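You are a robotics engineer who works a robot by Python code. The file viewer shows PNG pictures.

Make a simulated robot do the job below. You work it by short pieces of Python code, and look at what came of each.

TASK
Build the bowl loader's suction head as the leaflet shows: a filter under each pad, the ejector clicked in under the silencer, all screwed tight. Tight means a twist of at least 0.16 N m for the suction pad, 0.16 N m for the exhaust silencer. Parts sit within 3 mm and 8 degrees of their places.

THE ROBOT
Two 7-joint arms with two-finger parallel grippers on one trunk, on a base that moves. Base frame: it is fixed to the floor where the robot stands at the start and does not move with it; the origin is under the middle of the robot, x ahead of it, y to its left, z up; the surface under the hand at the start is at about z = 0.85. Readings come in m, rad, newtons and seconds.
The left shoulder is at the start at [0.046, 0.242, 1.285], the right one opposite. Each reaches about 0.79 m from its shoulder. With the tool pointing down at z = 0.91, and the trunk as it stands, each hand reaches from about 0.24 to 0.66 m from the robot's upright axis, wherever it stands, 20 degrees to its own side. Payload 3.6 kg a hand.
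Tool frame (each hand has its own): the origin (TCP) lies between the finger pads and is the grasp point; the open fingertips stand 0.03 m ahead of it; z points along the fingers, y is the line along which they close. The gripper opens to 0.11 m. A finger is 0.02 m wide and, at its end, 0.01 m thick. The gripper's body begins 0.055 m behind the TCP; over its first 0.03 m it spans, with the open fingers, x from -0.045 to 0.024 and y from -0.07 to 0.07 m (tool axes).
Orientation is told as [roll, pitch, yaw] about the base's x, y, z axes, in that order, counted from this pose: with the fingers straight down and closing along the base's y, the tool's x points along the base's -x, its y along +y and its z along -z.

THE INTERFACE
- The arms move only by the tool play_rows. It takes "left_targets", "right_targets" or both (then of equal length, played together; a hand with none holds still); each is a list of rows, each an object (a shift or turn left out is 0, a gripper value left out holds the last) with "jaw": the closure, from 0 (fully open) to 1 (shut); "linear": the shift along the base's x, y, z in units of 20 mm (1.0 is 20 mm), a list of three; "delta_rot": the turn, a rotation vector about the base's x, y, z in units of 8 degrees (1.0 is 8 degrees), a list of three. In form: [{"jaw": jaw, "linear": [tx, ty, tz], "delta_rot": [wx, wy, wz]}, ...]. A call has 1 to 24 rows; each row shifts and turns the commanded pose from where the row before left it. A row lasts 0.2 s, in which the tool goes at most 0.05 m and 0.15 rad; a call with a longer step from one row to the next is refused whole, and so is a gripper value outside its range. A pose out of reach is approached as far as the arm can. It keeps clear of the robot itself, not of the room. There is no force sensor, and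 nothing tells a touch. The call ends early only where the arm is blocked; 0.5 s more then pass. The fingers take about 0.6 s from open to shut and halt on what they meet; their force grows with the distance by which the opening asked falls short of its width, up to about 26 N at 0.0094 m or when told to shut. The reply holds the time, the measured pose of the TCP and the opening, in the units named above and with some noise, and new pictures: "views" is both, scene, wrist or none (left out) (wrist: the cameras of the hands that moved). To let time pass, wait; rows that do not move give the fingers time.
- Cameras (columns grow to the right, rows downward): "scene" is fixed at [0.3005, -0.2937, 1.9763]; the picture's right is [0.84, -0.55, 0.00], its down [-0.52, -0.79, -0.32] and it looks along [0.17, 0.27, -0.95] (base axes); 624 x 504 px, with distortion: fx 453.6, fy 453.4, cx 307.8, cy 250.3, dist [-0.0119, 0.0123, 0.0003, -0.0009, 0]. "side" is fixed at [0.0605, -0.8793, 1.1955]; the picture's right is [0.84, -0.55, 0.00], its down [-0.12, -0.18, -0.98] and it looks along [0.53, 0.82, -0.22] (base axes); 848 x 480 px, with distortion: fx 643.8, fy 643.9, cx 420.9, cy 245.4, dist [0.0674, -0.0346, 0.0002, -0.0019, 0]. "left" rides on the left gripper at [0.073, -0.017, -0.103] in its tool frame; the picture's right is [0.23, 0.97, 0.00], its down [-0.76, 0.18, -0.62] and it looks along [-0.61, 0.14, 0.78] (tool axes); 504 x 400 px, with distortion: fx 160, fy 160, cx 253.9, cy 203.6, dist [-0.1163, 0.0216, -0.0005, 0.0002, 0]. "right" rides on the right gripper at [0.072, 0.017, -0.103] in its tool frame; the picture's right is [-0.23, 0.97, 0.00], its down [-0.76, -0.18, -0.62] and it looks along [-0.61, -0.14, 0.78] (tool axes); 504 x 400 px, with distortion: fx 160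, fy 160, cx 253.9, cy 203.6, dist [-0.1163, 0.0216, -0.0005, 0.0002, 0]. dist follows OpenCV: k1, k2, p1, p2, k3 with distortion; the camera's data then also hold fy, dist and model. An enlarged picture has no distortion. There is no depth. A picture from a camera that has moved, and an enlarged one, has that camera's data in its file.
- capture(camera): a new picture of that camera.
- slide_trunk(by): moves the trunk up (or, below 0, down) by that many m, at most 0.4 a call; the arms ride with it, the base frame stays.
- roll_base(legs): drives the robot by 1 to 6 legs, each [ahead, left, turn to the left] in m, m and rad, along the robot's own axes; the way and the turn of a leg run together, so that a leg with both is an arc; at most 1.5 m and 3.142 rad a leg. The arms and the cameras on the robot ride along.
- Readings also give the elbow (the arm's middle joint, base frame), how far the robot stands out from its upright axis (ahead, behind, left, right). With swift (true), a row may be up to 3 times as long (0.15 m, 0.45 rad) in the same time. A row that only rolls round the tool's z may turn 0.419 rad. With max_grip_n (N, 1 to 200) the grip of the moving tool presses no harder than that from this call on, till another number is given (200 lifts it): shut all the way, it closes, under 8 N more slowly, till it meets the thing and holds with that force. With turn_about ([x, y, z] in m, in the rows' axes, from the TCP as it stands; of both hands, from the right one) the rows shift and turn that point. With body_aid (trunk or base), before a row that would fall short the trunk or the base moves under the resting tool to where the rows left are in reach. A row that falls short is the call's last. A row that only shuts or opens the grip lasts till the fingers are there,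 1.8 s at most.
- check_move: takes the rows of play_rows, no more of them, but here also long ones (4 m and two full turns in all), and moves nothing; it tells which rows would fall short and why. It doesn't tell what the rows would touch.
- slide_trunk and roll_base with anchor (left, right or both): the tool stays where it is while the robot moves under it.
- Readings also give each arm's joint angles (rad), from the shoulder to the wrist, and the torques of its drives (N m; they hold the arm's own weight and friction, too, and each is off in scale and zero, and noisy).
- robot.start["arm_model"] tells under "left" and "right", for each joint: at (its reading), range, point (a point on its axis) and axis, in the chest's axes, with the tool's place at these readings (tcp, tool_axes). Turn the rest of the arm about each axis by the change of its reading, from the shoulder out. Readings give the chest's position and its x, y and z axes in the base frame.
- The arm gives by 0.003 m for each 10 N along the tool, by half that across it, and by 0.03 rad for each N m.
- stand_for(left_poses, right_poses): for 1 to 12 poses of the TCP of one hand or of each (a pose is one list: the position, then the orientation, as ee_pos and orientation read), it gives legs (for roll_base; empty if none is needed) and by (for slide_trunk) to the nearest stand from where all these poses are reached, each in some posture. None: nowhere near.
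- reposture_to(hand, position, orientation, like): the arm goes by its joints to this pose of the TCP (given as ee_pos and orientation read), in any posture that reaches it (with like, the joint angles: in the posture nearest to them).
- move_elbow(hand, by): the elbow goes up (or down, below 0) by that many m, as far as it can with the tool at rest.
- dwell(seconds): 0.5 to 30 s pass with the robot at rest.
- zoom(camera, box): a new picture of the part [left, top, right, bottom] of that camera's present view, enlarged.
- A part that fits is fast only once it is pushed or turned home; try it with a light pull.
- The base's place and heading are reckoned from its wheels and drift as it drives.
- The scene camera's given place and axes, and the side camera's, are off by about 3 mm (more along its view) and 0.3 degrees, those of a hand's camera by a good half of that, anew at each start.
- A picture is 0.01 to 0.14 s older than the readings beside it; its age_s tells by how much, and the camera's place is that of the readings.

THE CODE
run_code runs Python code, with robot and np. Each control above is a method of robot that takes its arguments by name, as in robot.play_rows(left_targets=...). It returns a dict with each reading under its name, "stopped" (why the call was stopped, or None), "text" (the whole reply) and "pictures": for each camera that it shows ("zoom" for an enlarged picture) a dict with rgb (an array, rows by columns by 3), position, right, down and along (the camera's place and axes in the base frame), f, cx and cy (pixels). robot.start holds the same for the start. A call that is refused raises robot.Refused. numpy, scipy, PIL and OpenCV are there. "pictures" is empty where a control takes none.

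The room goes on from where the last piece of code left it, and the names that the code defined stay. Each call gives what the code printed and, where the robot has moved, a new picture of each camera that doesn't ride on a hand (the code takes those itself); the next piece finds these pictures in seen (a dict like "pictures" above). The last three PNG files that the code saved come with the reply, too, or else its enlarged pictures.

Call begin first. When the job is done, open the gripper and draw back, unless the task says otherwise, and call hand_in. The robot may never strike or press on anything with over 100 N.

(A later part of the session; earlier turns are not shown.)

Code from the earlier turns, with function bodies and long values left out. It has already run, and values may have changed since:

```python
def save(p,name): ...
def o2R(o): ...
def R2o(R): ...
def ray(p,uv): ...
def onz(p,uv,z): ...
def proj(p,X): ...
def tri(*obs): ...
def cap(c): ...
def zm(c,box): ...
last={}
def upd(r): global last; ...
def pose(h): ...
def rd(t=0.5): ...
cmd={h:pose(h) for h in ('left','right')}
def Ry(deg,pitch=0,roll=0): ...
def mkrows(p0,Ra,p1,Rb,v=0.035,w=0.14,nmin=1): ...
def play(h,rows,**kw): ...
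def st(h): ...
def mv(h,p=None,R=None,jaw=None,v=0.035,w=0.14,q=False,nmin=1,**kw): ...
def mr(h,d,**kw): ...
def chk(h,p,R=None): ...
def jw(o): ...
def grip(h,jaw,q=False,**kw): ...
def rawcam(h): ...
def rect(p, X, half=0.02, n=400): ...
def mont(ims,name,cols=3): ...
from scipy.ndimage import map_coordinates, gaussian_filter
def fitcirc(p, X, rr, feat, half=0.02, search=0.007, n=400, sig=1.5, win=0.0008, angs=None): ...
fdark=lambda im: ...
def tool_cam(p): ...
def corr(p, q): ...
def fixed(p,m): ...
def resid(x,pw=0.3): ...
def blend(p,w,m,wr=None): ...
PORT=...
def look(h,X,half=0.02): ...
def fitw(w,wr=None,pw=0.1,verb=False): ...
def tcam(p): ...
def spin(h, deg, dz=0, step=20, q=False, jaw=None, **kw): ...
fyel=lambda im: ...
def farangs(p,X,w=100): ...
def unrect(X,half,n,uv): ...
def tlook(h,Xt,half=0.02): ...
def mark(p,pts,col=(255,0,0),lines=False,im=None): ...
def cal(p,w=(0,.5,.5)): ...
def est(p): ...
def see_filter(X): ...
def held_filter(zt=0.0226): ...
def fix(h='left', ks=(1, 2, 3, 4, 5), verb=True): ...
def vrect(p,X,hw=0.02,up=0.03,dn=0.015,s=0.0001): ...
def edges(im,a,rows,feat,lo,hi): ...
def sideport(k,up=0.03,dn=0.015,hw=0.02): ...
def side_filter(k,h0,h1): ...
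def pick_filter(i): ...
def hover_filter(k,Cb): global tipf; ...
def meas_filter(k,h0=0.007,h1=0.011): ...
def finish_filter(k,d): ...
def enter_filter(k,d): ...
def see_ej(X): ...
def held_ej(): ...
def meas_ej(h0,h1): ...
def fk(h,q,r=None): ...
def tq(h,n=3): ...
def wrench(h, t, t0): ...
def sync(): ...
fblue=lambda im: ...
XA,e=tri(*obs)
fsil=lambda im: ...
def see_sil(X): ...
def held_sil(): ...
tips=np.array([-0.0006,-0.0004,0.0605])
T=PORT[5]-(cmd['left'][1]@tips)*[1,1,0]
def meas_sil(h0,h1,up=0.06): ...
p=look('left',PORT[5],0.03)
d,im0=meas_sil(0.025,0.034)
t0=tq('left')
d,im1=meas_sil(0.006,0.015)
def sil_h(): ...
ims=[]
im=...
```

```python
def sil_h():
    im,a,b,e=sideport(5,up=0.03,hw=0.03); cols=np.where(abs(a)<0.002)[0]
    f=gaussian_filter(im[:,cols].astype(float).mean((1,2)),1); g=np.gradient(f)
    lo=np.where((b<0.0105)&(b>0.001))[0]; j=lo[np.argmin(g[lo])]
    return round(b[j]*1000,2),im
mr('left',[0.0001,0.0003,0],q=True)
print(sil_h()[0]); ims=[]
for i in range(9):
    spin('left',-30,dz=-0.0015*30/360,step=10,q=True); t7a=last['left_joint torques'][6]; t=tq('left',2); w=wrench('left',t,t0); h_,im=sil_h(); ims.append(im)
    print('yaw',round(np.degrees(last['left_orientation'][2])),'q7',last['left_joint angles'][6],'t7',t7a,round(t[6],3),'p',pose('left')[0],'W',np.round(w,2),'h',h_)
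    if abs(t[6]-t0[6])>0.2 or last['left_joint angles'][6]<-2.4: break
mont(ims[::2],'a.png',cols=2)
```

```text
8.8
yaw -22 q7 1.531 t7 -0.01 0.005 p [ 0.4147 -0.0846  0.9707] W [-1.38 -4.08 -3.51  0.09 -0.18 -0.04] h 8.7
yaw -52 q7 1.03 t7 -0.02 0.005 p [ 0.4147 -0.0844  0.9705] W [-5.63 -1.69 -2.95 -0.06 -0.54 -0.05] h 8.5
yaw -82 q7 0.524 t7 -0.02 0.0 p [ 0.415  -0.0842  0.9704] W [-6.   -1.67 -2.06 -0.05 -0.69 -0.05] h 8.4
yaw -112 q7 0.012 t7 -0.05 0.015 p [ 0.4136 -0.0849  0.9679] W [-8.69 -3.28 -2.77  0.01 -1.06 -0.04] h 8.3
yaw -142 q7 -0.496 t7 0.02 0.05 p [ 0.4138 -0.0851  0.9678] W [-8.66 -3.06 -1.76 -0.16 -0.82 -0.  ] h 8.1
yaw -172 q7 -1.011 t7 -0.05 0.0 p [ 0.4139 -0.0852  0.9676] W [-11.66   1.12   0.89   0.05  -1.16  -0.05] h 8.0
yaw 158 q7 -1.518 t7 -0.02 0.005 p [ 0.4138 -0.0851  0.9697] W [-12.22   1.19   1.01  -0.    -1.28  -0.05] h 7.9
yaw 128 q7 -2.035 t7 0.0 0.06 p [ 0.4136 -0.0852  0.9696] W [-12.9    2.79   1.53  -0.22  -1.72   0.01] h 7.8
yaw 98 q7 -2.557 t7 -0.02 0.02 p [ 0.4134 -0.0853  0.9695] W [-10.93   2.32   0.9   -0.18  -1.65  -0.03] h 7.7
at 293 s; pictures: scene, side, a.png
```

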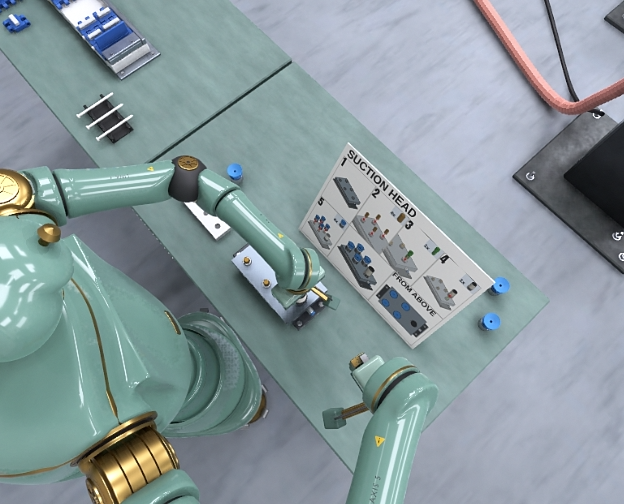

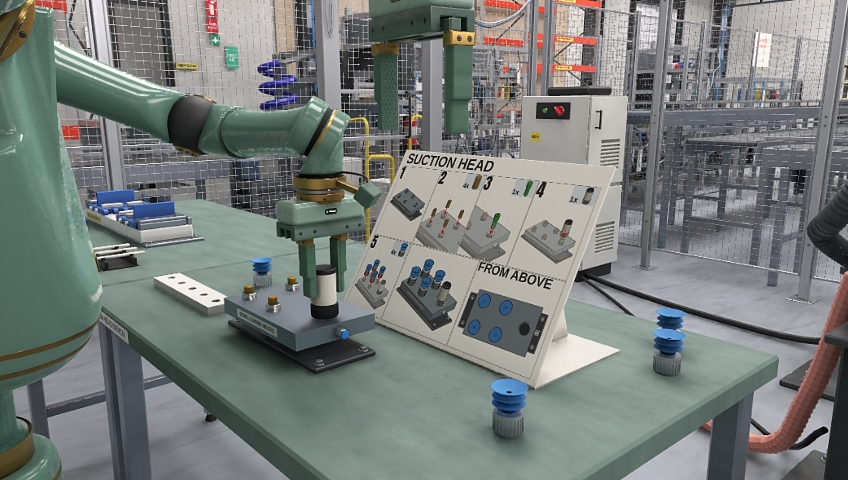

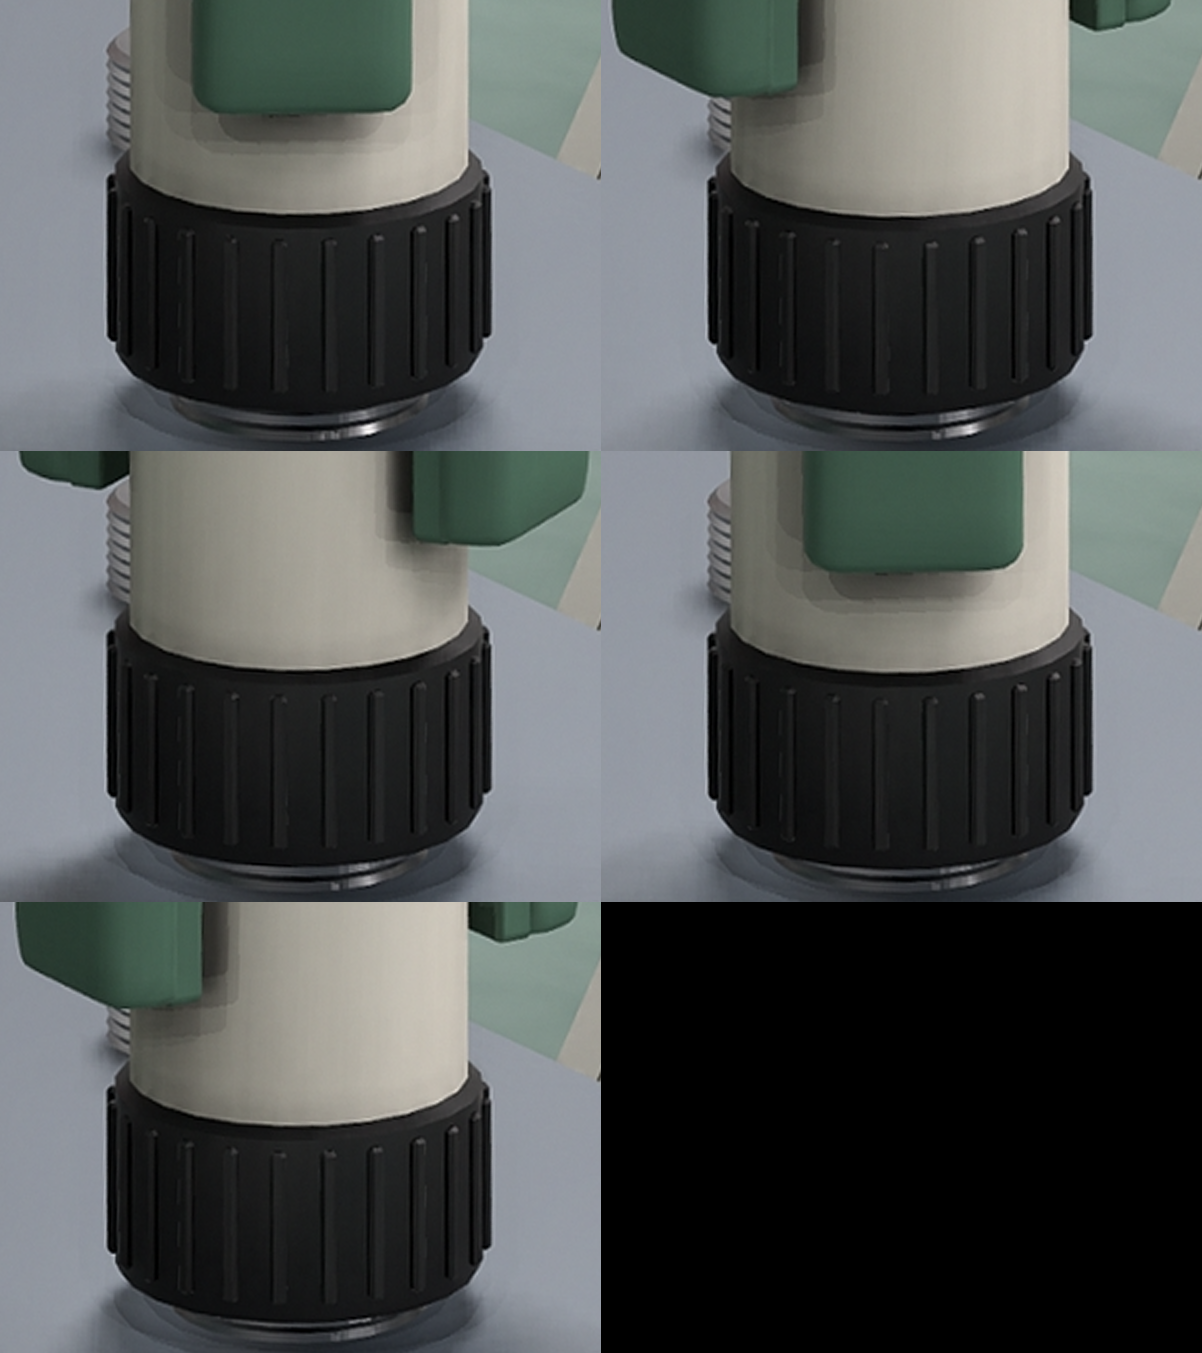

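```python
def q7(h): return last[h+'_joint angles'][6]
def t7(h,n=4):
    L=[last[h+'_joint torques'][6]]
    for i in range(n): L.append(upd(robot.dwell(seconds=0.5))[h+'_joint torques'][6])
    return np.array(L)
def sil_top(h_): return np.array([PORT[5][0],PORT[5][1],PORT[5][2]+0.069-0.0053+(h_-8.8)/1000])
def regrip_sil(h_,N):
    grip('left',jw(0.056),q=True)
    spin('left',np.degrees(2.65-q7('left')),q=True); rd(0.5)
    for it in range(3):
        C,P,p,im=see_sil(sil_top(h_)); d=C-P-cmd['left'][1]@[0,-0.0004,0]
        if np.linalg.norm(d[:2])<0.0007: break
        mr('left',[d[0]*.6,d[1]*.6,0],q=True); rd(0.5)
    grip('left',1.0,max_grip_n=N)
def stroke_sil(step=30,lim=0.12):
    ims=[]
    while q7('left')-np.radians(step)>-2.75:
        spin('left',-step,dz=-0.0015*step/360,step=10,q=True); t=t7('left',2); h_,im=sil_h(); ims.append(im)
        print('q7',q7('left'),'t7',t,'h',h_)
        if t.mean()<-lim: print('torque'); break
    return h_,ims
regrip_sil(7.7,14); h_,ims=stroke_sil(); mont([ims[0],ims[-1]],'a.png')
```

```text
sil [ 0.4137 -0.0848  0.9778] r 15.3 0.04 tcp [ 0.4129 -0.0843  0.9677] off mm [ 0.8  -0.44 10.11]
left t 299.2 p [ 0.4149 -0.0849  0.9678] o [ 0.2 -0.1 36.2] err mm [1.6 0.4 3.4] mrad [ 3.  1. -3.] open 0.0339 q7 2.503 tq [15.01, -2.65, 6.44, 0.28, 0.38, 0.18, 0.06]
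q7 2.007 t7 [-0.02  0.12  0.08] h 7.5
q7 1.511 t7 [-0.02 -0.04  0.02] h 7.4
q7 1.004 t7 [0.   0.07 0.1 ] h 7.3
q7 0.496 t7 [-0.02  0.    0.  ] h 7.1
q7 -0.012 t7 [-0.02  0.02 -0.02] h 7.0
q7 -0.524 t7 [-0.04  0.09  0.01] h 6.9
q7 -1.037 t7 [ 0.05 -0.03  0.02] h 6.8
q7 -1.553 t7 [-0.01  0.03  0.05] h 6.6
q7 -2.068 t7 [-0.04  0.04  0.02] h 6.5
q7 -2.58 t7 [0.   0.01 0.  ] h 6.4
at 319 s; pictures: scene, side, a.png
```

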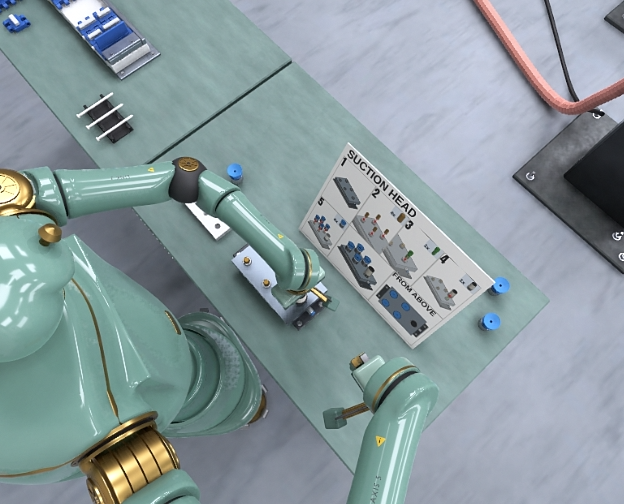

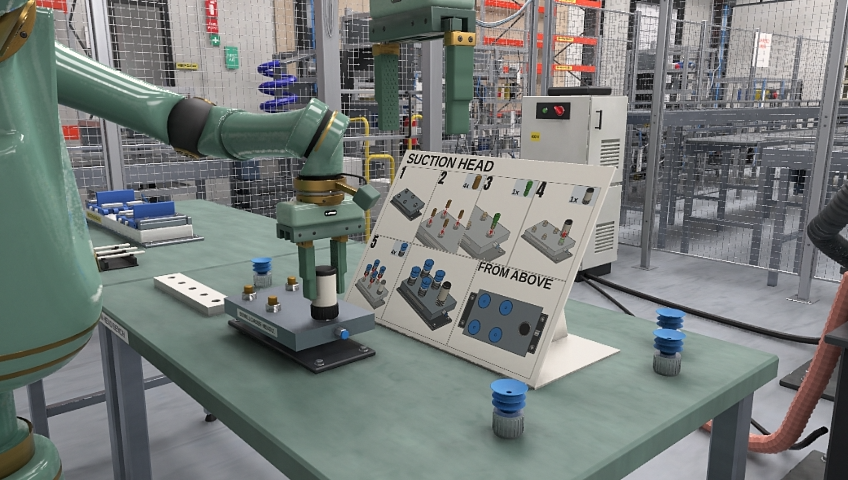

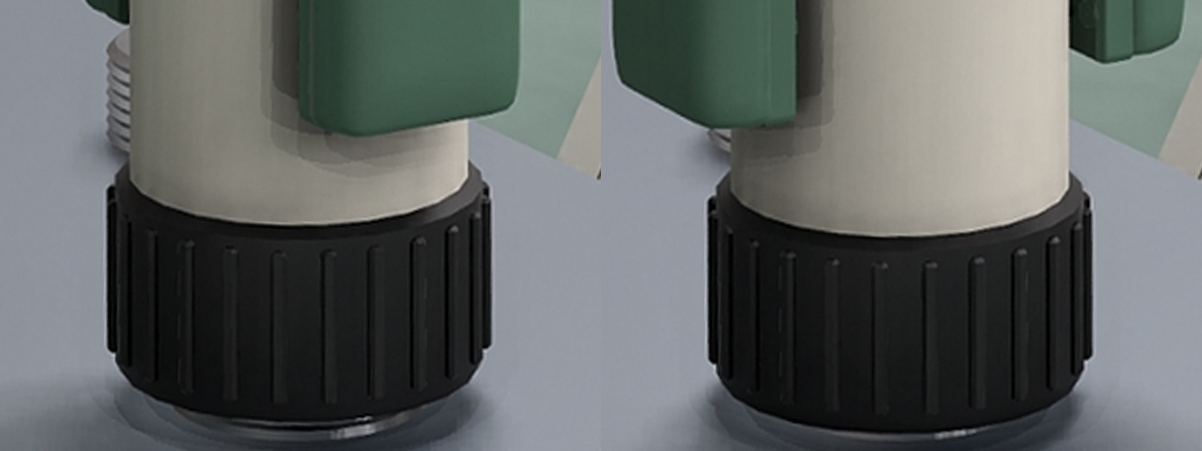

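```python
regrip_sil(h_,14); h_,ims=stroke_sil(lim=0.08); mont([ims[0],ims[-1]],'a.png')
```

```text
sil [ 0.4139 -0.0852  0.9765] r 15.2 0.06 tcp [ 0.4129 -0.0854  0.9668] off mm [1.06 0.14 9.76]
sil [ 0.4143 -0.0848  0.9765] r 15.29 0.03 tcp [ 0.414  -0.0846  0.9678] off mm [ 0.27 -0.24  8.71]
left t 326.0 p [ 0.4143 -0.0838  0.9673] o [ 0.1  0.2 35.6] err mm [0.5 1.3 4.1] mrad [-0.  4. -2.] open 0.0341 q7 2.498 tq [15.2, -3.37, 7.18, -0.93, -0.07, 0.29, 0.02]
q7 1.998 t7 [0.   0.06 0.07] h 6.3
q7 1.503 t7 [-0.03  0.03  0.04] h 6.1
q7 0.998 t7 [ 0.   -0.01 -0.02] h 6.0
q7 0.487 t7 [-0.01  0.01  0.01] h 5.8
q7 -0.019 t7 [-0.03 -0.02  0.01] h 5.7
q7 -0.536 t7 [-0.03  0.01  0.06] h 5.6
q7 -1.047 t7 [ 0.    0.01 -0.02] h 5.5
q7 -1.557 t7 [-0.02  0.02  0.06] h 5.4
q7 -2.08 t7 [ 0.    0.   -0.01] h 5.3
q7 -2.595 t7 [-0.02  0.    0.01] h 5.1
at 345 s; pictures: scene, side, a.png
```

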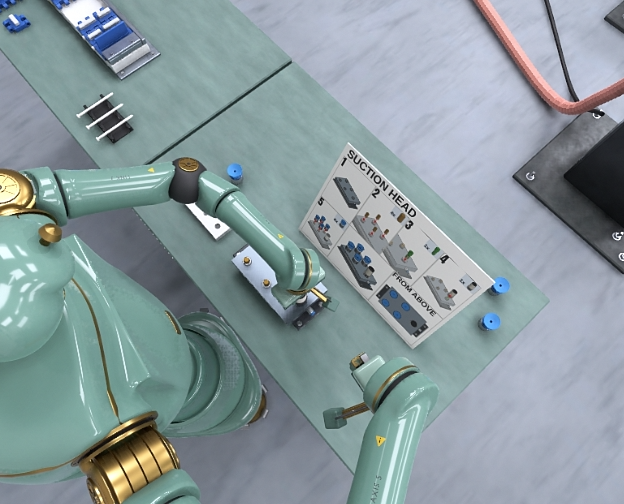

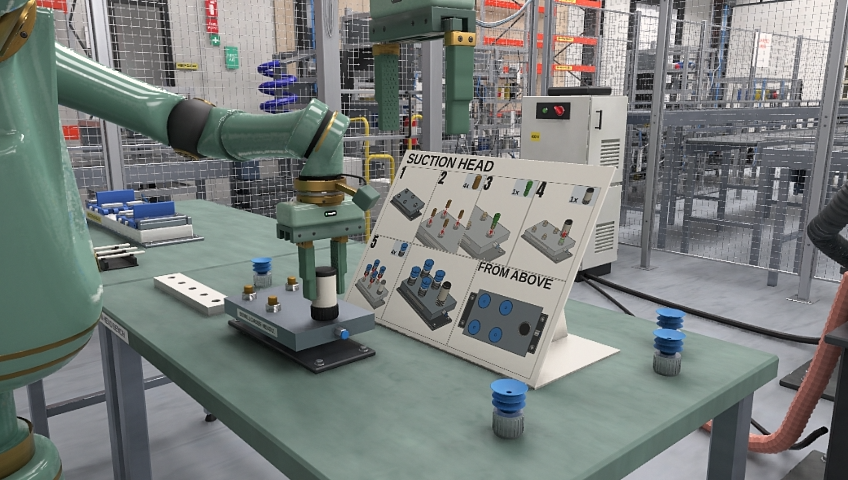

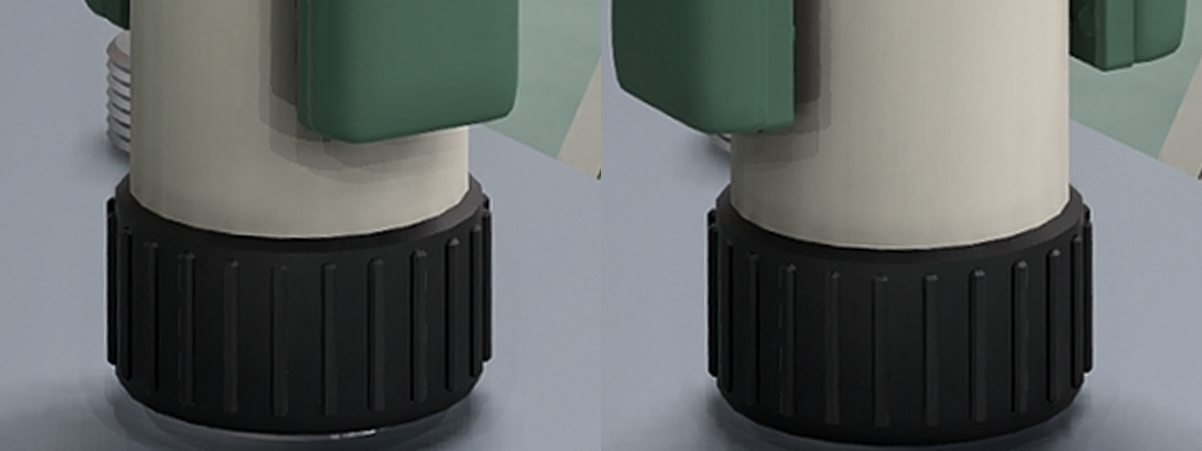

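```python
def rib_phase(im,a,b,hrow,R,N,dh=0.003):
    # sample the front of the nut along its circle; phase of the rib pattern in degrees (clockwise from above counts down)
    th=np.radians(np.linspace(-45,45,361)); vals=0
    for z in np.arange(-dh,dh,0.0002):
        x=R*np.sin(th); y=hrow+z+R*0.31*(1-np.cos(th))
        vals=vals+map_coordinates(im.astype(float).mean(2),[(b[0]-y)/0.0001,(x-a[0])/0.0001],order=1)
    vals=vals-gaussian_filter(vals,60); c=(vals*np.hanning(361)*np.exp(1j*N*th)).sum()
    return round(np.degrees(np.angle(c))/N,1),vals
def sil_state():
    im,a,b,e=sideport(5,up=0.03,hw=0.03); h_,_=sil_h()
    return h_,rib_phase(im,a,b,h_/1000-0.0105,0.019,24)[0],im
regrip_sil(h_,14); print(sil_state()[:2]); ims=[]
while q7('left')>-2.3:
    spin('left',-20,dz=-0.0015*20/360,step=7,q=True); t=t7('left',2); h_,ph,im=sil_state(); ims.append(im)
    print('q7',q7('left'),'t7',t,'h',h_,'rib',ph)
    if t.mean()<-0.07: break
mont(ims[-2:],'a.png')
```

```text
sil [ 0.4139 -0.0859  0.9752] r 15.31 0.04 tcp [ 0.4137 -0.0854  0.9683] off mm [ 0.24 -0.49  6.93]
left t 351.8 p [ 0.4127 -0.0847  0.9686] o [ 0.1 -0.1 35.9] err mm [-1.1  0.4  6.7] mrad [ 3. -0. -3.] open 0.0342 q7 2.508 tq [15.93, -2.83, 7.17, -0.52, -0.09, 0.43, 0.08]
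(np.float64(5.1), np.float64(-4.3))
q7 2.182 t7 [-0.03  0.02  0.02] h 5.0 rib 5.9
q7 1.845 t7 [-0.03  0.01 -0.01] h 4.9 rib 0.7
q7 1.508 t7 [-0.01 -0.02 -0.02] h 4.8 rib -4.2
q7 1.175 t7 [-0.04 -0.01  0.  ] h 4.7 rib 5.7
q7 0.834 t7 [-0.04  0.02 -0.01] h 4.7 rib 0.6
q7 0.487 t7 [-0.05  0.01  0.  ] h 4.6 rib -4.3
q7 0.145 t7 [-0.01  0.01 -0.01] h 4.5 rib 5.1
q7 -0.19 t7 [-0.01  0.02  0.03] h 4.4 rib 0.3
q7 -0.529 t7 [-0.03 -0.02  0.01] h 4.3 rib -4.1
q7 -0.869 t7 [-0.23 -0.17 -0.17] h 4.3 rib 7.0
at 371 s; pictures: scene, side, a.png
```

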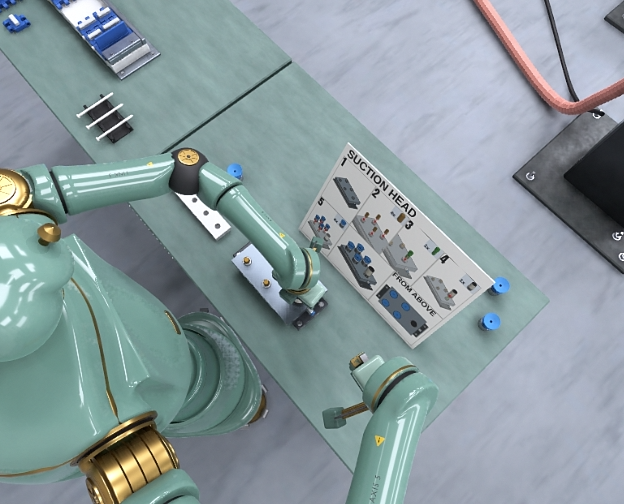

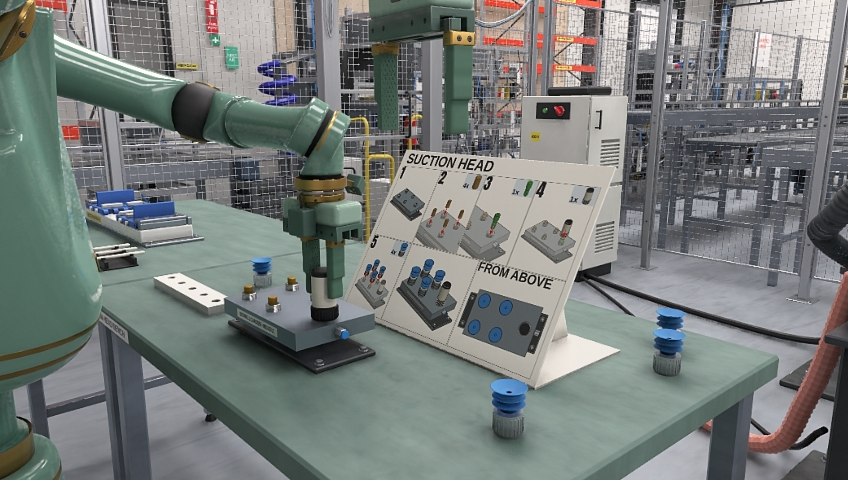

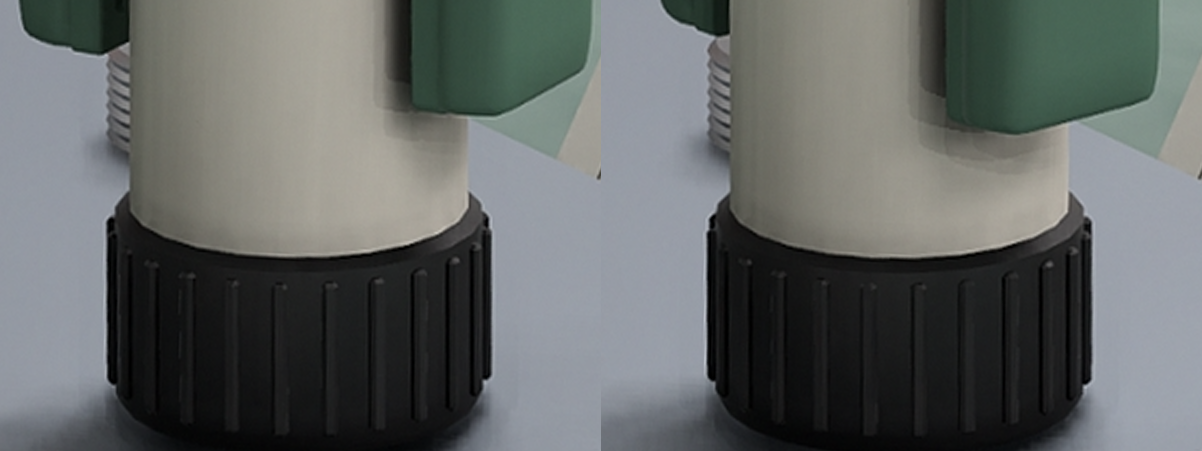

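```python
print(t7('left',6))
for i in range(4):
    spin('left',-3,step=1.5,q=True); t=t7('left',5); h_,ph,im=sil_state()
    print('q7',q7('left'),'t7',t,round(t.mean(),3),'h',h_,'rib',ph)
    if t.mean()<-0.28: break
```

```text
[-0.17 -0.17 -0.17 -0.18 -0.16 -0.16 -0.16]
q7 -0.92 t7 [-0.18 -0.17 -0.16 -0.14 -0.15 -0.14] -0.157 h 4.3 rib 6.8
q7 -0.97 t7 [-0.16 -0.2  -0.17 -0.16 -0.14 -0.14] -0.162 h 4.3 rib 5.9
q7 -1.025 t7 [-0.21 -0.19 -0.17 -0.14 -0.13 -0.12] -0.16 h 4.3 rib 6.0
q7 -1.072 t7 [-0.16 -0.11 -0.08 -0.11 -0.12 -0.1 ] -0.113 h 4.3 rib 6.1
at 387 s; pictures: scene, side, 949_zoom.png, 956_zoom.png, 957_zoom.png
```

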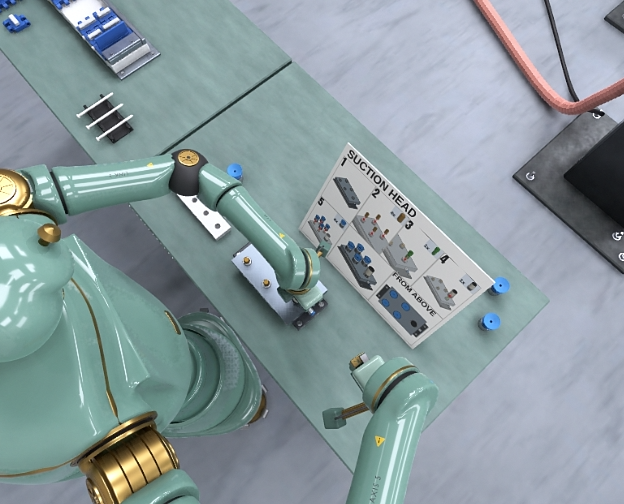

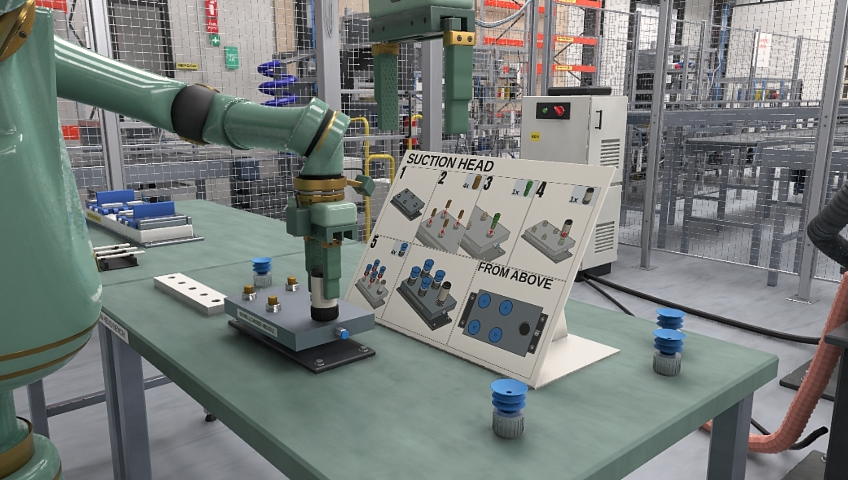

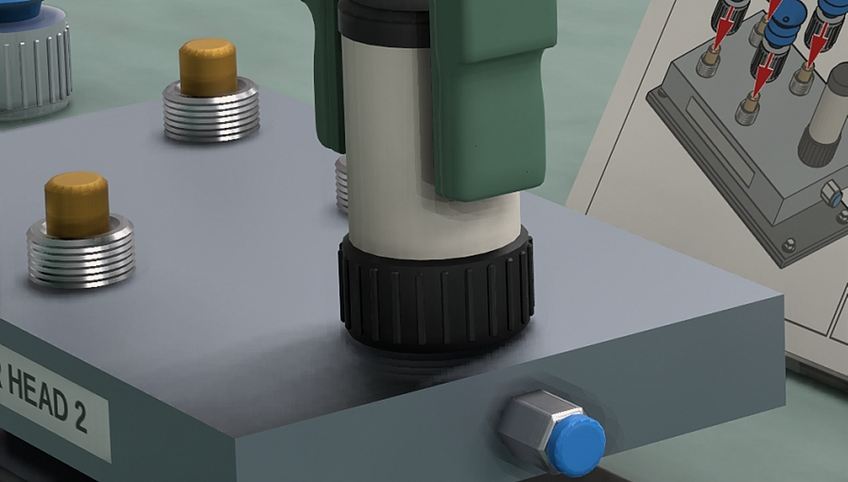

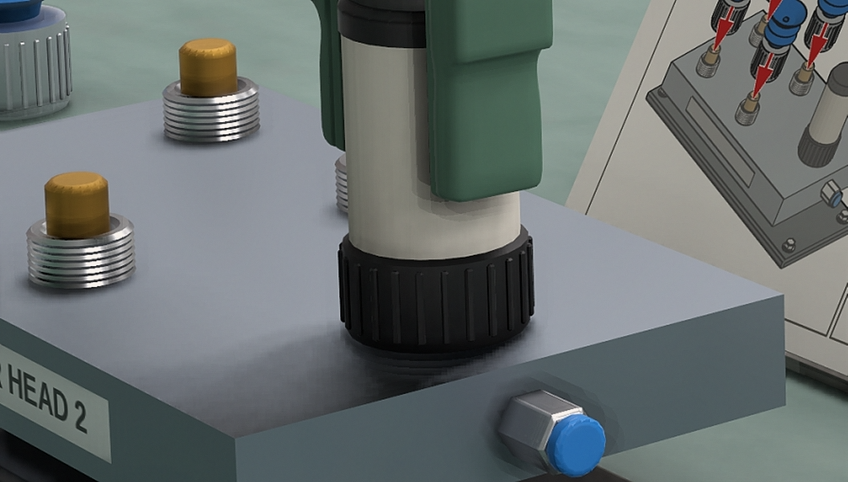

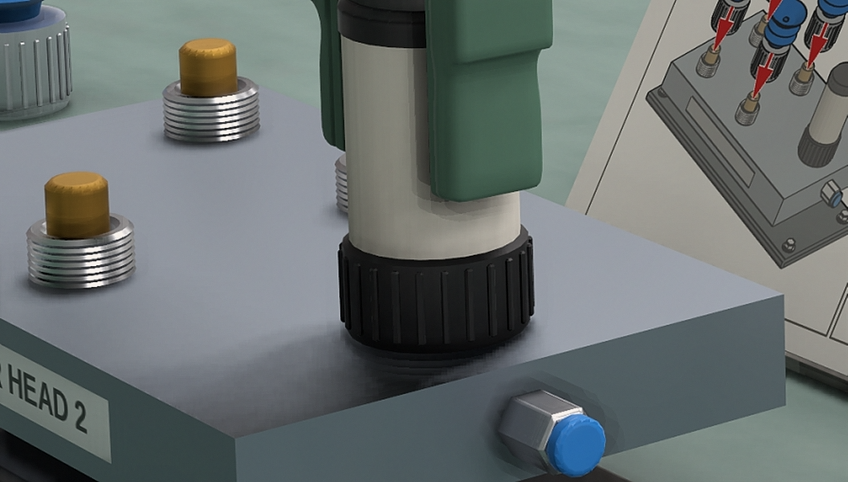

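```python
grip('left',1.0,max_grip_n=23)
for i in range(7):
    spin('left',-3,step=1.5,q=True); t=t7('left',3); h_,ph,im=sil_state()
    print('q7',q7('left'),'t7',t,round(t.mean(),3),'h',h_,'rib',ph)
    if t.mean()<-0.29: break
save({'rgb':im},'a.png')
```

```text
left t 387.5 p [ 0.4145 -0.0856  0.968 ] o [   0.1   -0.2 -175.8] err mm [ 0.7 -0.5  6.9] mrad [-1.  4.  2.] open 0.0337 q7 -1.073 tq [14.24, -5.12, 6.41, 2.5, 0.36, 0.0, -0.19]
q7 -1.121 t7 [-0.27 -0.26 -0.25 -0.24] -0.255 h 4.3 rib 3.5
q7 -1.173 t7 [-0.24 -0.19 -0.17 -0.17] -0.192 h 4.3 rib 3.1
q7 -1.229 t7 [-0.14 -0.09 -0.08 -0.1 ] -0.103 h 4.3 rib 3.1
q7 -1.276 t7 [-0.25 -0.22 -0.21 -0.24] -0.23 h 4.3 rib 2.4
q7 -1.323 t7 [-0.3  -0.24 -0.25 -0.24] -0.258 h 4.2 rib 0.7
q7 -1.375 t7 [-0.28 -0.26 -0.28 -0.28] -0.275 h 4.2 rib -2.1
q7 -1.422 t7 [-0.34 -0.33 -0.29 -0.3 ] -0.315 h 4.2 rib -4.3
at 403 s; pictures: scene, side, a.png
```

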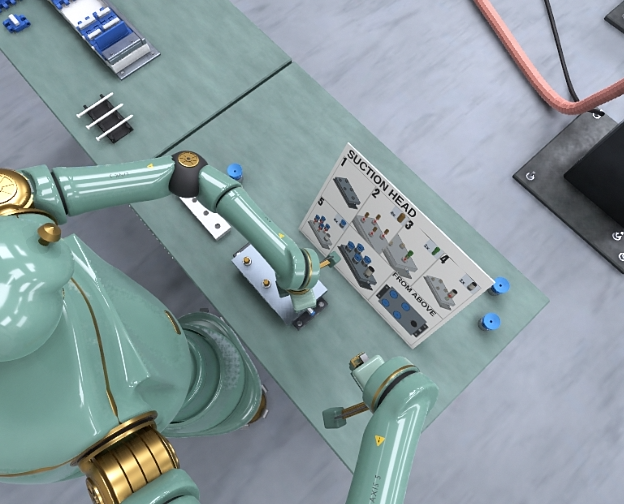

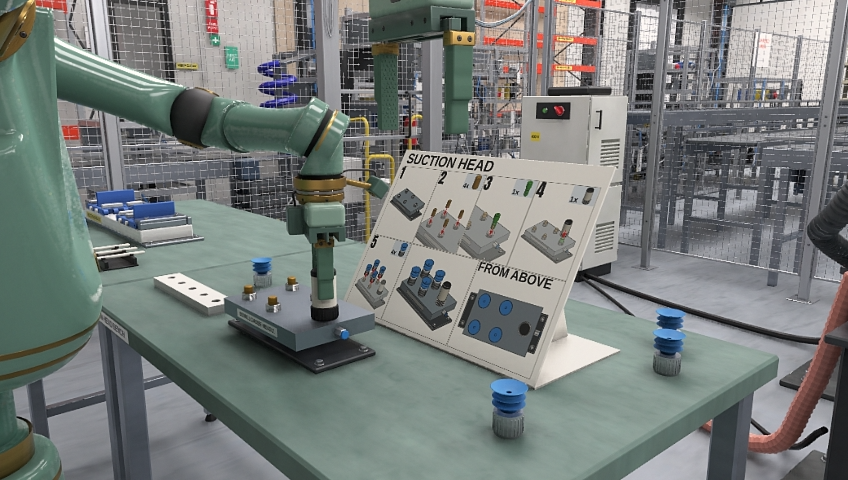

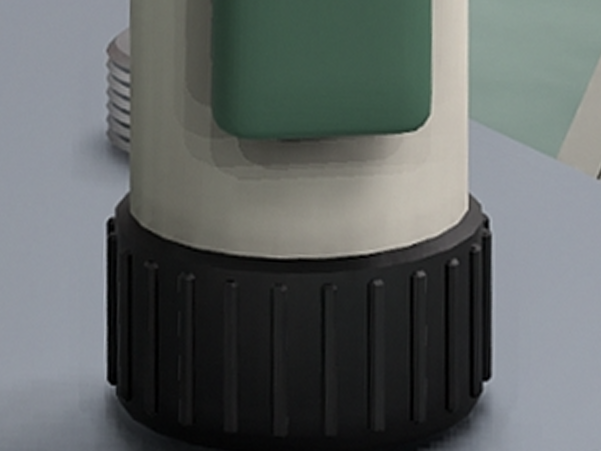

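```python
grip('left',jw(0.056),q=True); rd(0.5); print('free t7',t7('left',3))
mr('left',[0,0,0.075],v=0.015,q=True); rd(0.5)
def resync(h):
    rd(0.5); P,R=pose(h); cmd[h]=(P,cmd[h][1])
resync('left')
print(sil_state()[:2])
spin('left',8+np.degrees(np.unwrap([0,0])[0])-((np.degrees(R2o(cmd['left'][1])[2])-60)%360-300))
def see_pad(X,h='left',verb=True):
    p=cal(look(h,X,0.03)); P,R=est(p)
    C,r,res,im=fitcirc(p,X,(0.019,0.0207),fblue,half=0.03,search=0.006,angs=farangs(p,X,115))
    if verb: print('pad',C,'r',round(r*1000,2),round(res*1000,2),'tcp',P,'off mm',np.round((C-P)*1000,2))
    return C,P,p,im
mv('left',[XA[0],XA[1],1.04],Ry(8),jaw=jw(0.062),q=True); mv('left',[XA[0],XA[1],0.948],v=0.02); rd(0.5)
C,P,p,im=see_pad(XA); mont([p,im],'a.png')
```

```text
free t7 [0.04 0.04 0.05 0.04]
(np.float64(4.2), np.float64(-4.3))
left t 411.2 p [ 0.4151 -0.0837  1.0431] o [-0.1  0.2  8.1] err mm [1.1 1.9 1.2] mrad [-2.  3.  1.] open 0.0564 q7 1.96 tq [13.96, -0.43, 6.36, -1.76, 0.12, 0.15, -0.01]
left t 416.0 p [0.4589 0.2991 0.9489] o [-0.1  0.2  8.1] err mm [-0.8  0.5  0.9] mrad [-2.  3.  1.] open 0.0623 q7 1.297 tq [12.93, -2.53, 6.36, -0.81, 0.09, 0.31, 0.0]
pad [0.4596 0.2991 0.9028] r 19.95 0.04 tcp [0.4595 0.2997 0.9489] off mm [  0.07  -0.55 -46.14]
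at 416 s; pictures: scene, side, a.png
```

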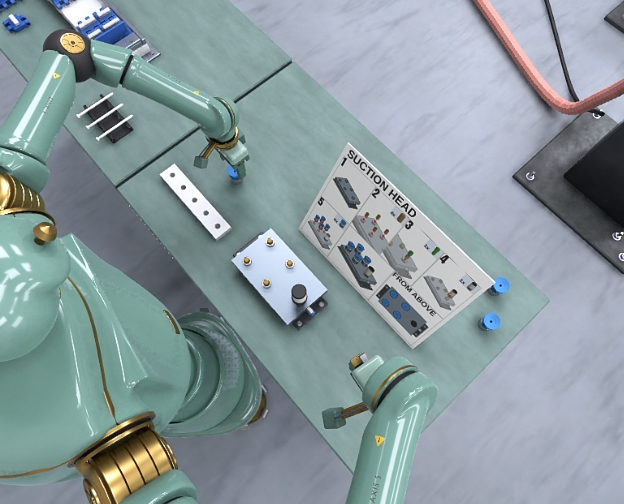

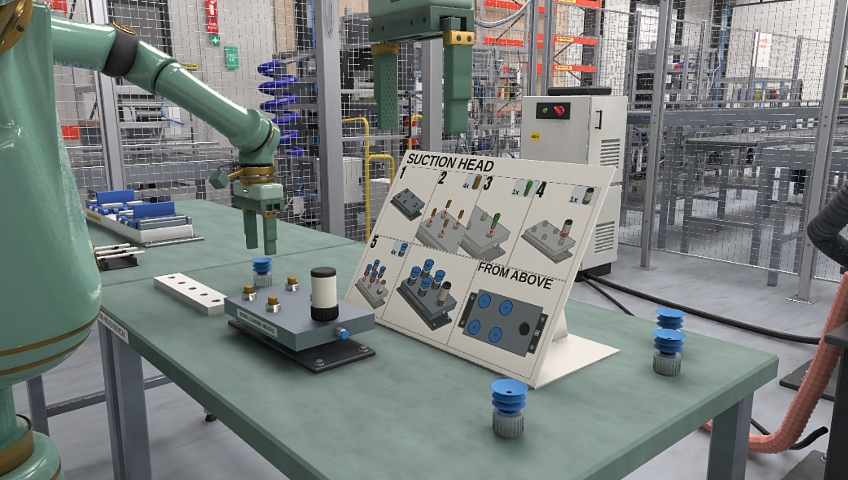

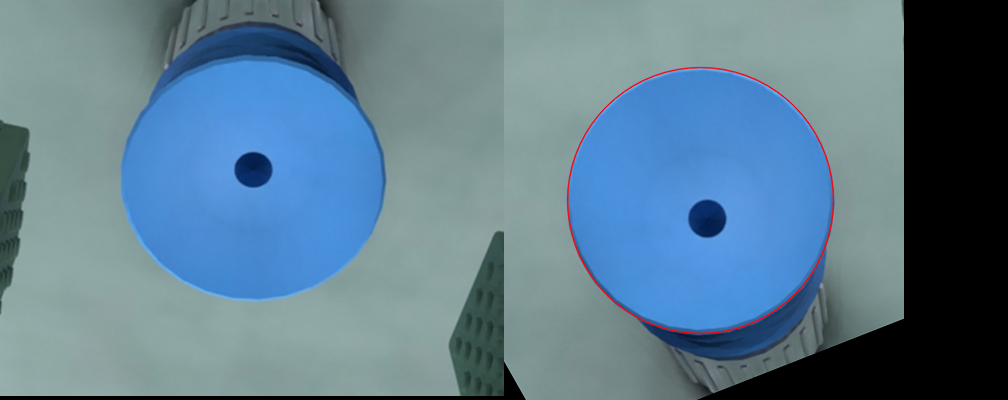

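```python
mr('left',[0,0,0.892-P[2]],v=0.012); rd(0.5)
for it in range(3):
    C,P,p,im=see_pad(XA); d=C-P-cmd['left'][1]@[0,-0.0004,0]
    if np.linalg.norm(d[:2])<0.0007: break
    mr('left',[d[0]*.6,d[1]*.6,0],q=True); rd(0.5)
grip('left',1.0,max_grip_n=10); rd(0.5)
C,P,p,im=see_pad(XA)
z2=look('side',XA-[0,0,0.025],0.04); p2=tlook('left',[0,0,0.012],0.04); mont([p2,im],'a.png'); save(z2,'b.png')
```

```text
left t 417.8 p [0.4587 0.3003 0.892 ] o [-0.1  0.3  8.1] err mm [-1.   1.7  0.9] mrad [-3.  5.  1.] open 0.0623 q7 1.246 tq [13.58, -2.47, 5.85, -0.22, 0.11, 0.3, 0.03]
pad [0.4592 0.2988 0.9028] r 19.75 0.04 tcp [0.4587 0.2998 0.892 ] off mm [ 0.45 -1.02 10.82]
pad [0.4607 0.2982 0.9028] r 19.97 0.04 tcp [0.4594 0.2981 0.8925] off mm [ 1.27  0.09 10.3 ]
pad [0.4595 0.2992 0.9028] r 19.9 0.03 tcp [0.4598 0.2999 0.8924] off mm [-0.27 -0.72 10.43]
left t 422.2 p [0.4602 0.299  0.892 ] o [0.2 0.  8.1] err mm [-0.4  0.5  0.9] mrad [3. 0. 2.] open 0.0369 q7 1.258 tq [13.52, -3.17, 5.35, 0.45, 0.31, 0.32, 0.07]
pad [0.4597 0.2986 0.9028] r 19.62 0.08 tcp [0.4598 0.2993 0.8923] off mm [-0.12 -0.63 10.45]
at 423 s; pictures: scene, side, a.png, b.png
```

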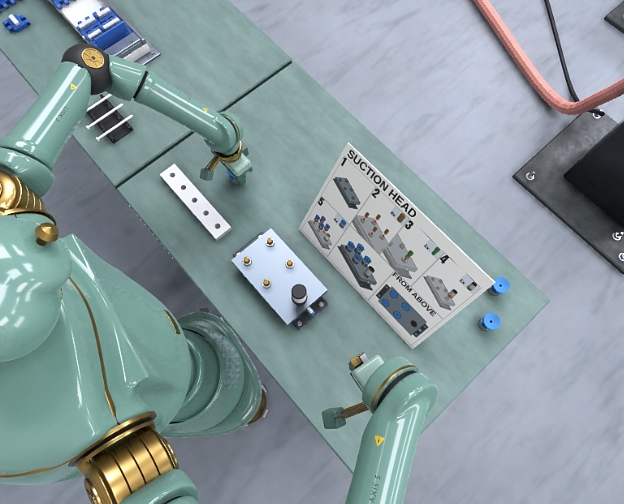

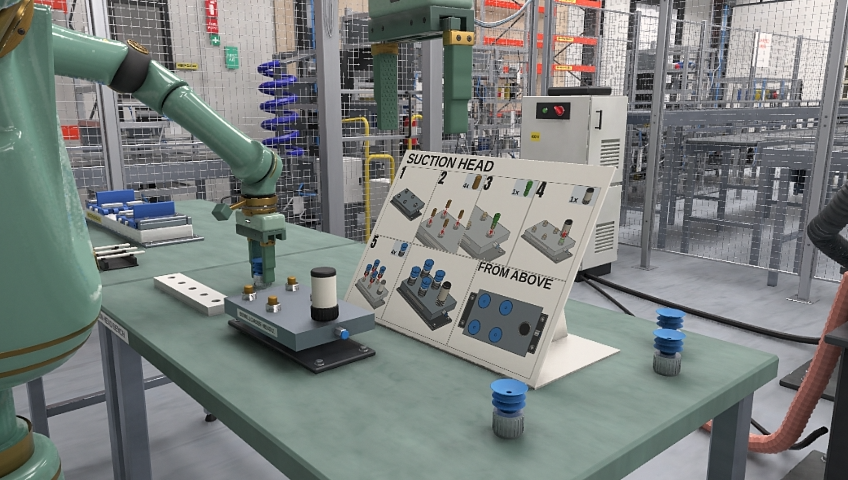

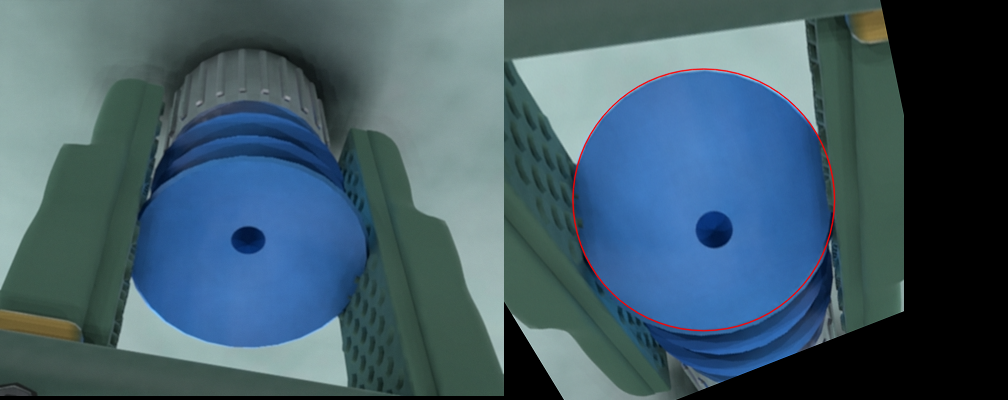

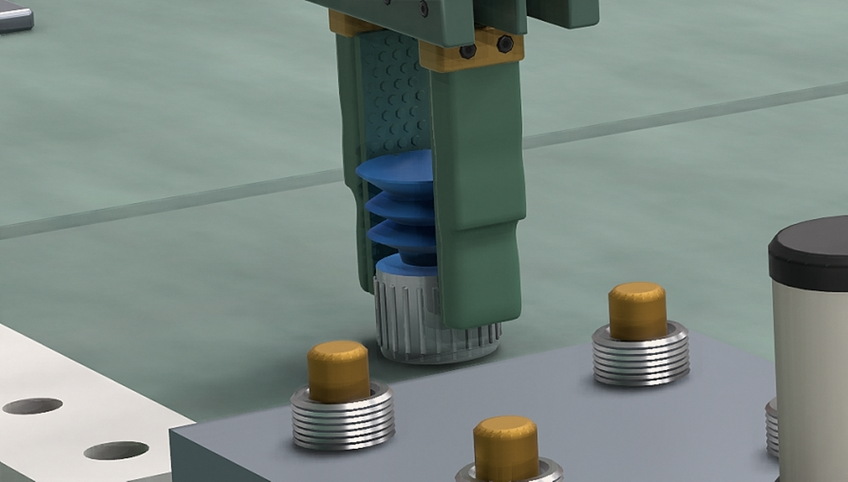

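```python
grip('left',1.0,max_grip_n=20); zt_p=P[2]-XA[2]
def held_pad(h='left'):
    t=tcam(tlook(h,[0,0,zt_p],0.03)); X=np.array([0,0,zt_p])
    C,r,res,im=fitcirc(t,X,(0.019,0.0207),fblue,half=0.03,search=0.004,angs=farangs(t,X,70))
    Xh=X+[0,0,0.0055]; Ch,rh,resh,imh=fitcirc(t,Xh,(0.0024,0.0033),lambda im:im[...,2],half=0.01,search=0.004,win=0.0004)
    print('held rim',C*1000,round(r*1000,2),'hole',Ch*1000,round(rh*1000,2)); return C,Ch
held_pad()
mr('left',[0,0,0.02],v=0.008,q=True); mv('left',[XA[0],XA[1],1.0],q=True); rd(0.5); C,Ch=held_pad()
tipp=np.array([0.0,-0.0004,zt_p+0.052])
T=PORT[2]-(cmd['left'][1]@tipp)*[1,1,0]
mv('left',[T[0],T[1],1.0],q=True); mv('left',[T[0],T[1],0.975],v=0.008); rd(0.5)
P,R=fix(ks=(1,2,3,4)); print('tip-port',(P+R@tipp-PORT[2])*1000)
im,a,b,e=sideport(2,up=0.075,hw=0.03); print(e); mont([im,look('left',PORT[2],0.03)],'a.png')
```

```text
left t 423.1 p [0.4602 0.2991 0.8918] o [0.2 0.  8. ] err mm [-0.4  0.6  0.7] mrad [4. 1. 0.] open 0.0365 q7 1.258 tq [13.41, -2.33, 5.66, -0.12, 0.16, 0.4, 0.03]
held rim [  0.4382  -0.5777 -10.4542] 19.86 hole [ 0.9199 -0.5724 -4.9542] 2.92
held rim [  0.5056  -0.6078 -10.4542] 19.9 hole [ 0.915  -0.5725 -4.9542] 2.91
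left t 428.7 p [0.4288 0.0745 0.9745] o [0.2 0.  8. ] err mm [-0.4  2.1 -0.5] mrad [4. 1. 0.] open 0.0365 q7 1.855 tq [15.34, -2.02, 6.31, -0.37, 0.14, 0.28, 0.08]
fix [1, 3] shift [-0.78 -0.77  0.62 -0.92  0.66  0.16] rms 0.04 P [0.4286 0.0731 0.9752]
tip-port [-0.7007  0.827  18.4031]
[ 0.9311 -0.3647  0.    ]
at 429 s; pictures: scene, side, a.png
```

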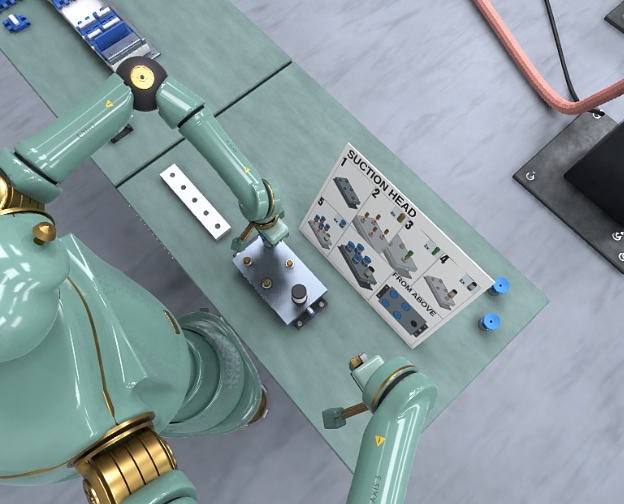

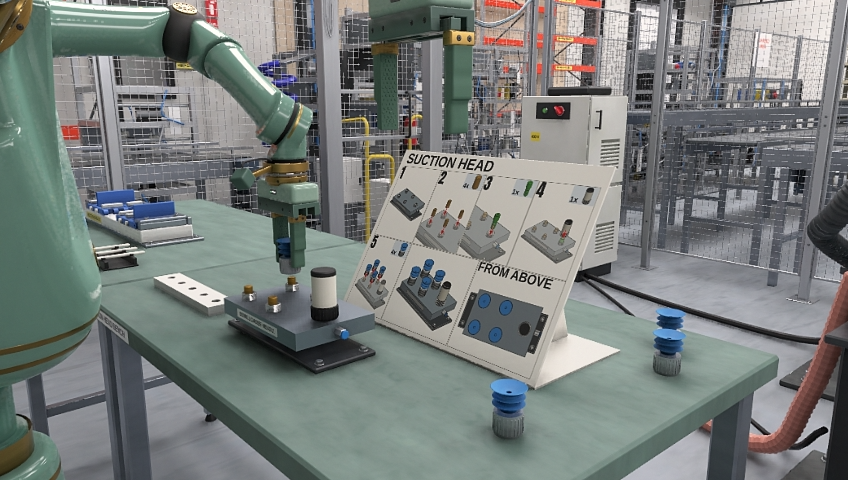

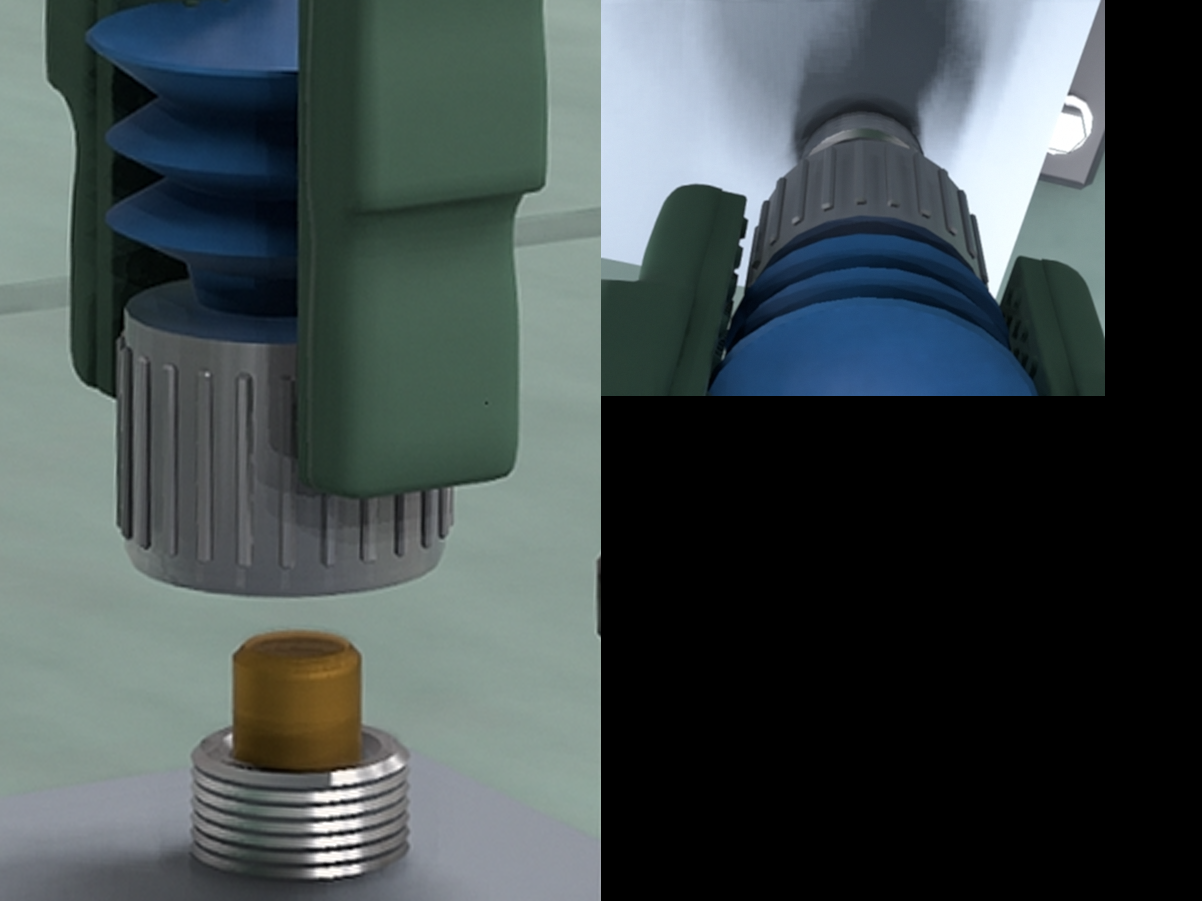

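```python
tipp=np.array([0.0005,-0.0005,zt_p+0.052])
def meas_pad(k,h='left',side=True):
    try: P,R=fix(h,ks=[j for j in (1,2,3,4) if j not in DONE])
    except Exception as ex: print('nofix'); P,R=est(cal(look(h,PORT[k])))
    d=P+R@tipp-PORT[k]; print('tip-port hand',np.round(d*1000,2)); return d
DONE=[]
k=4
T=PORT[k]-(cmd['left'][1]@tipp)*[1,1,0]+[0.0003,-0.001,0]
mr('left',[0,0,0.008],q=True); mv('left',[T[0],T[1],0.983],v=0.015,q=True); mv('left',[T[0],T[1],0.973],v=0.005); rd(0.5)
d=meas_pad(k)
mr('left',[-d[0]*.8,-d[1]*.8,0.013-d[2]],v=0.003,q=True); rd(0.5); d=meas_pad(k)
mont([sideport(k,up=0.06,hw=0.03)[0],look('left',PORT[k],0.03)],'a.png')
```

```text
left t 432.4 p [ 0.4397 -0.0027  0.9745] o [ 0.  -0.2  7.7] err mm [-0.9 -0.1  1.5] mrad [ 0. -3. -5.] open 0.0365 q7 1.861 tq [14.94, -1.76, 6.11, -0.7, 0.12, 0.31, 0.07]
fix [1, 3] shift [ 0.44 -0.47  0.08 -0.41 -0.49 -0.49] rms 0.03 P [ 0.4401 -0.0019  0.9739]
tip-port hand [ 0.03 -0.27 17.18]
fix [1, 3] shift [-0.59 -0.23 -0.09 -0.39  0.57 -0.2 ] rms 0.03 P [ 0.4403 -0.0017  0.9697]
tip-port hand [ 0.18 -0.05 12.92]
at 434 s; pictures: scene, side, a.png
```

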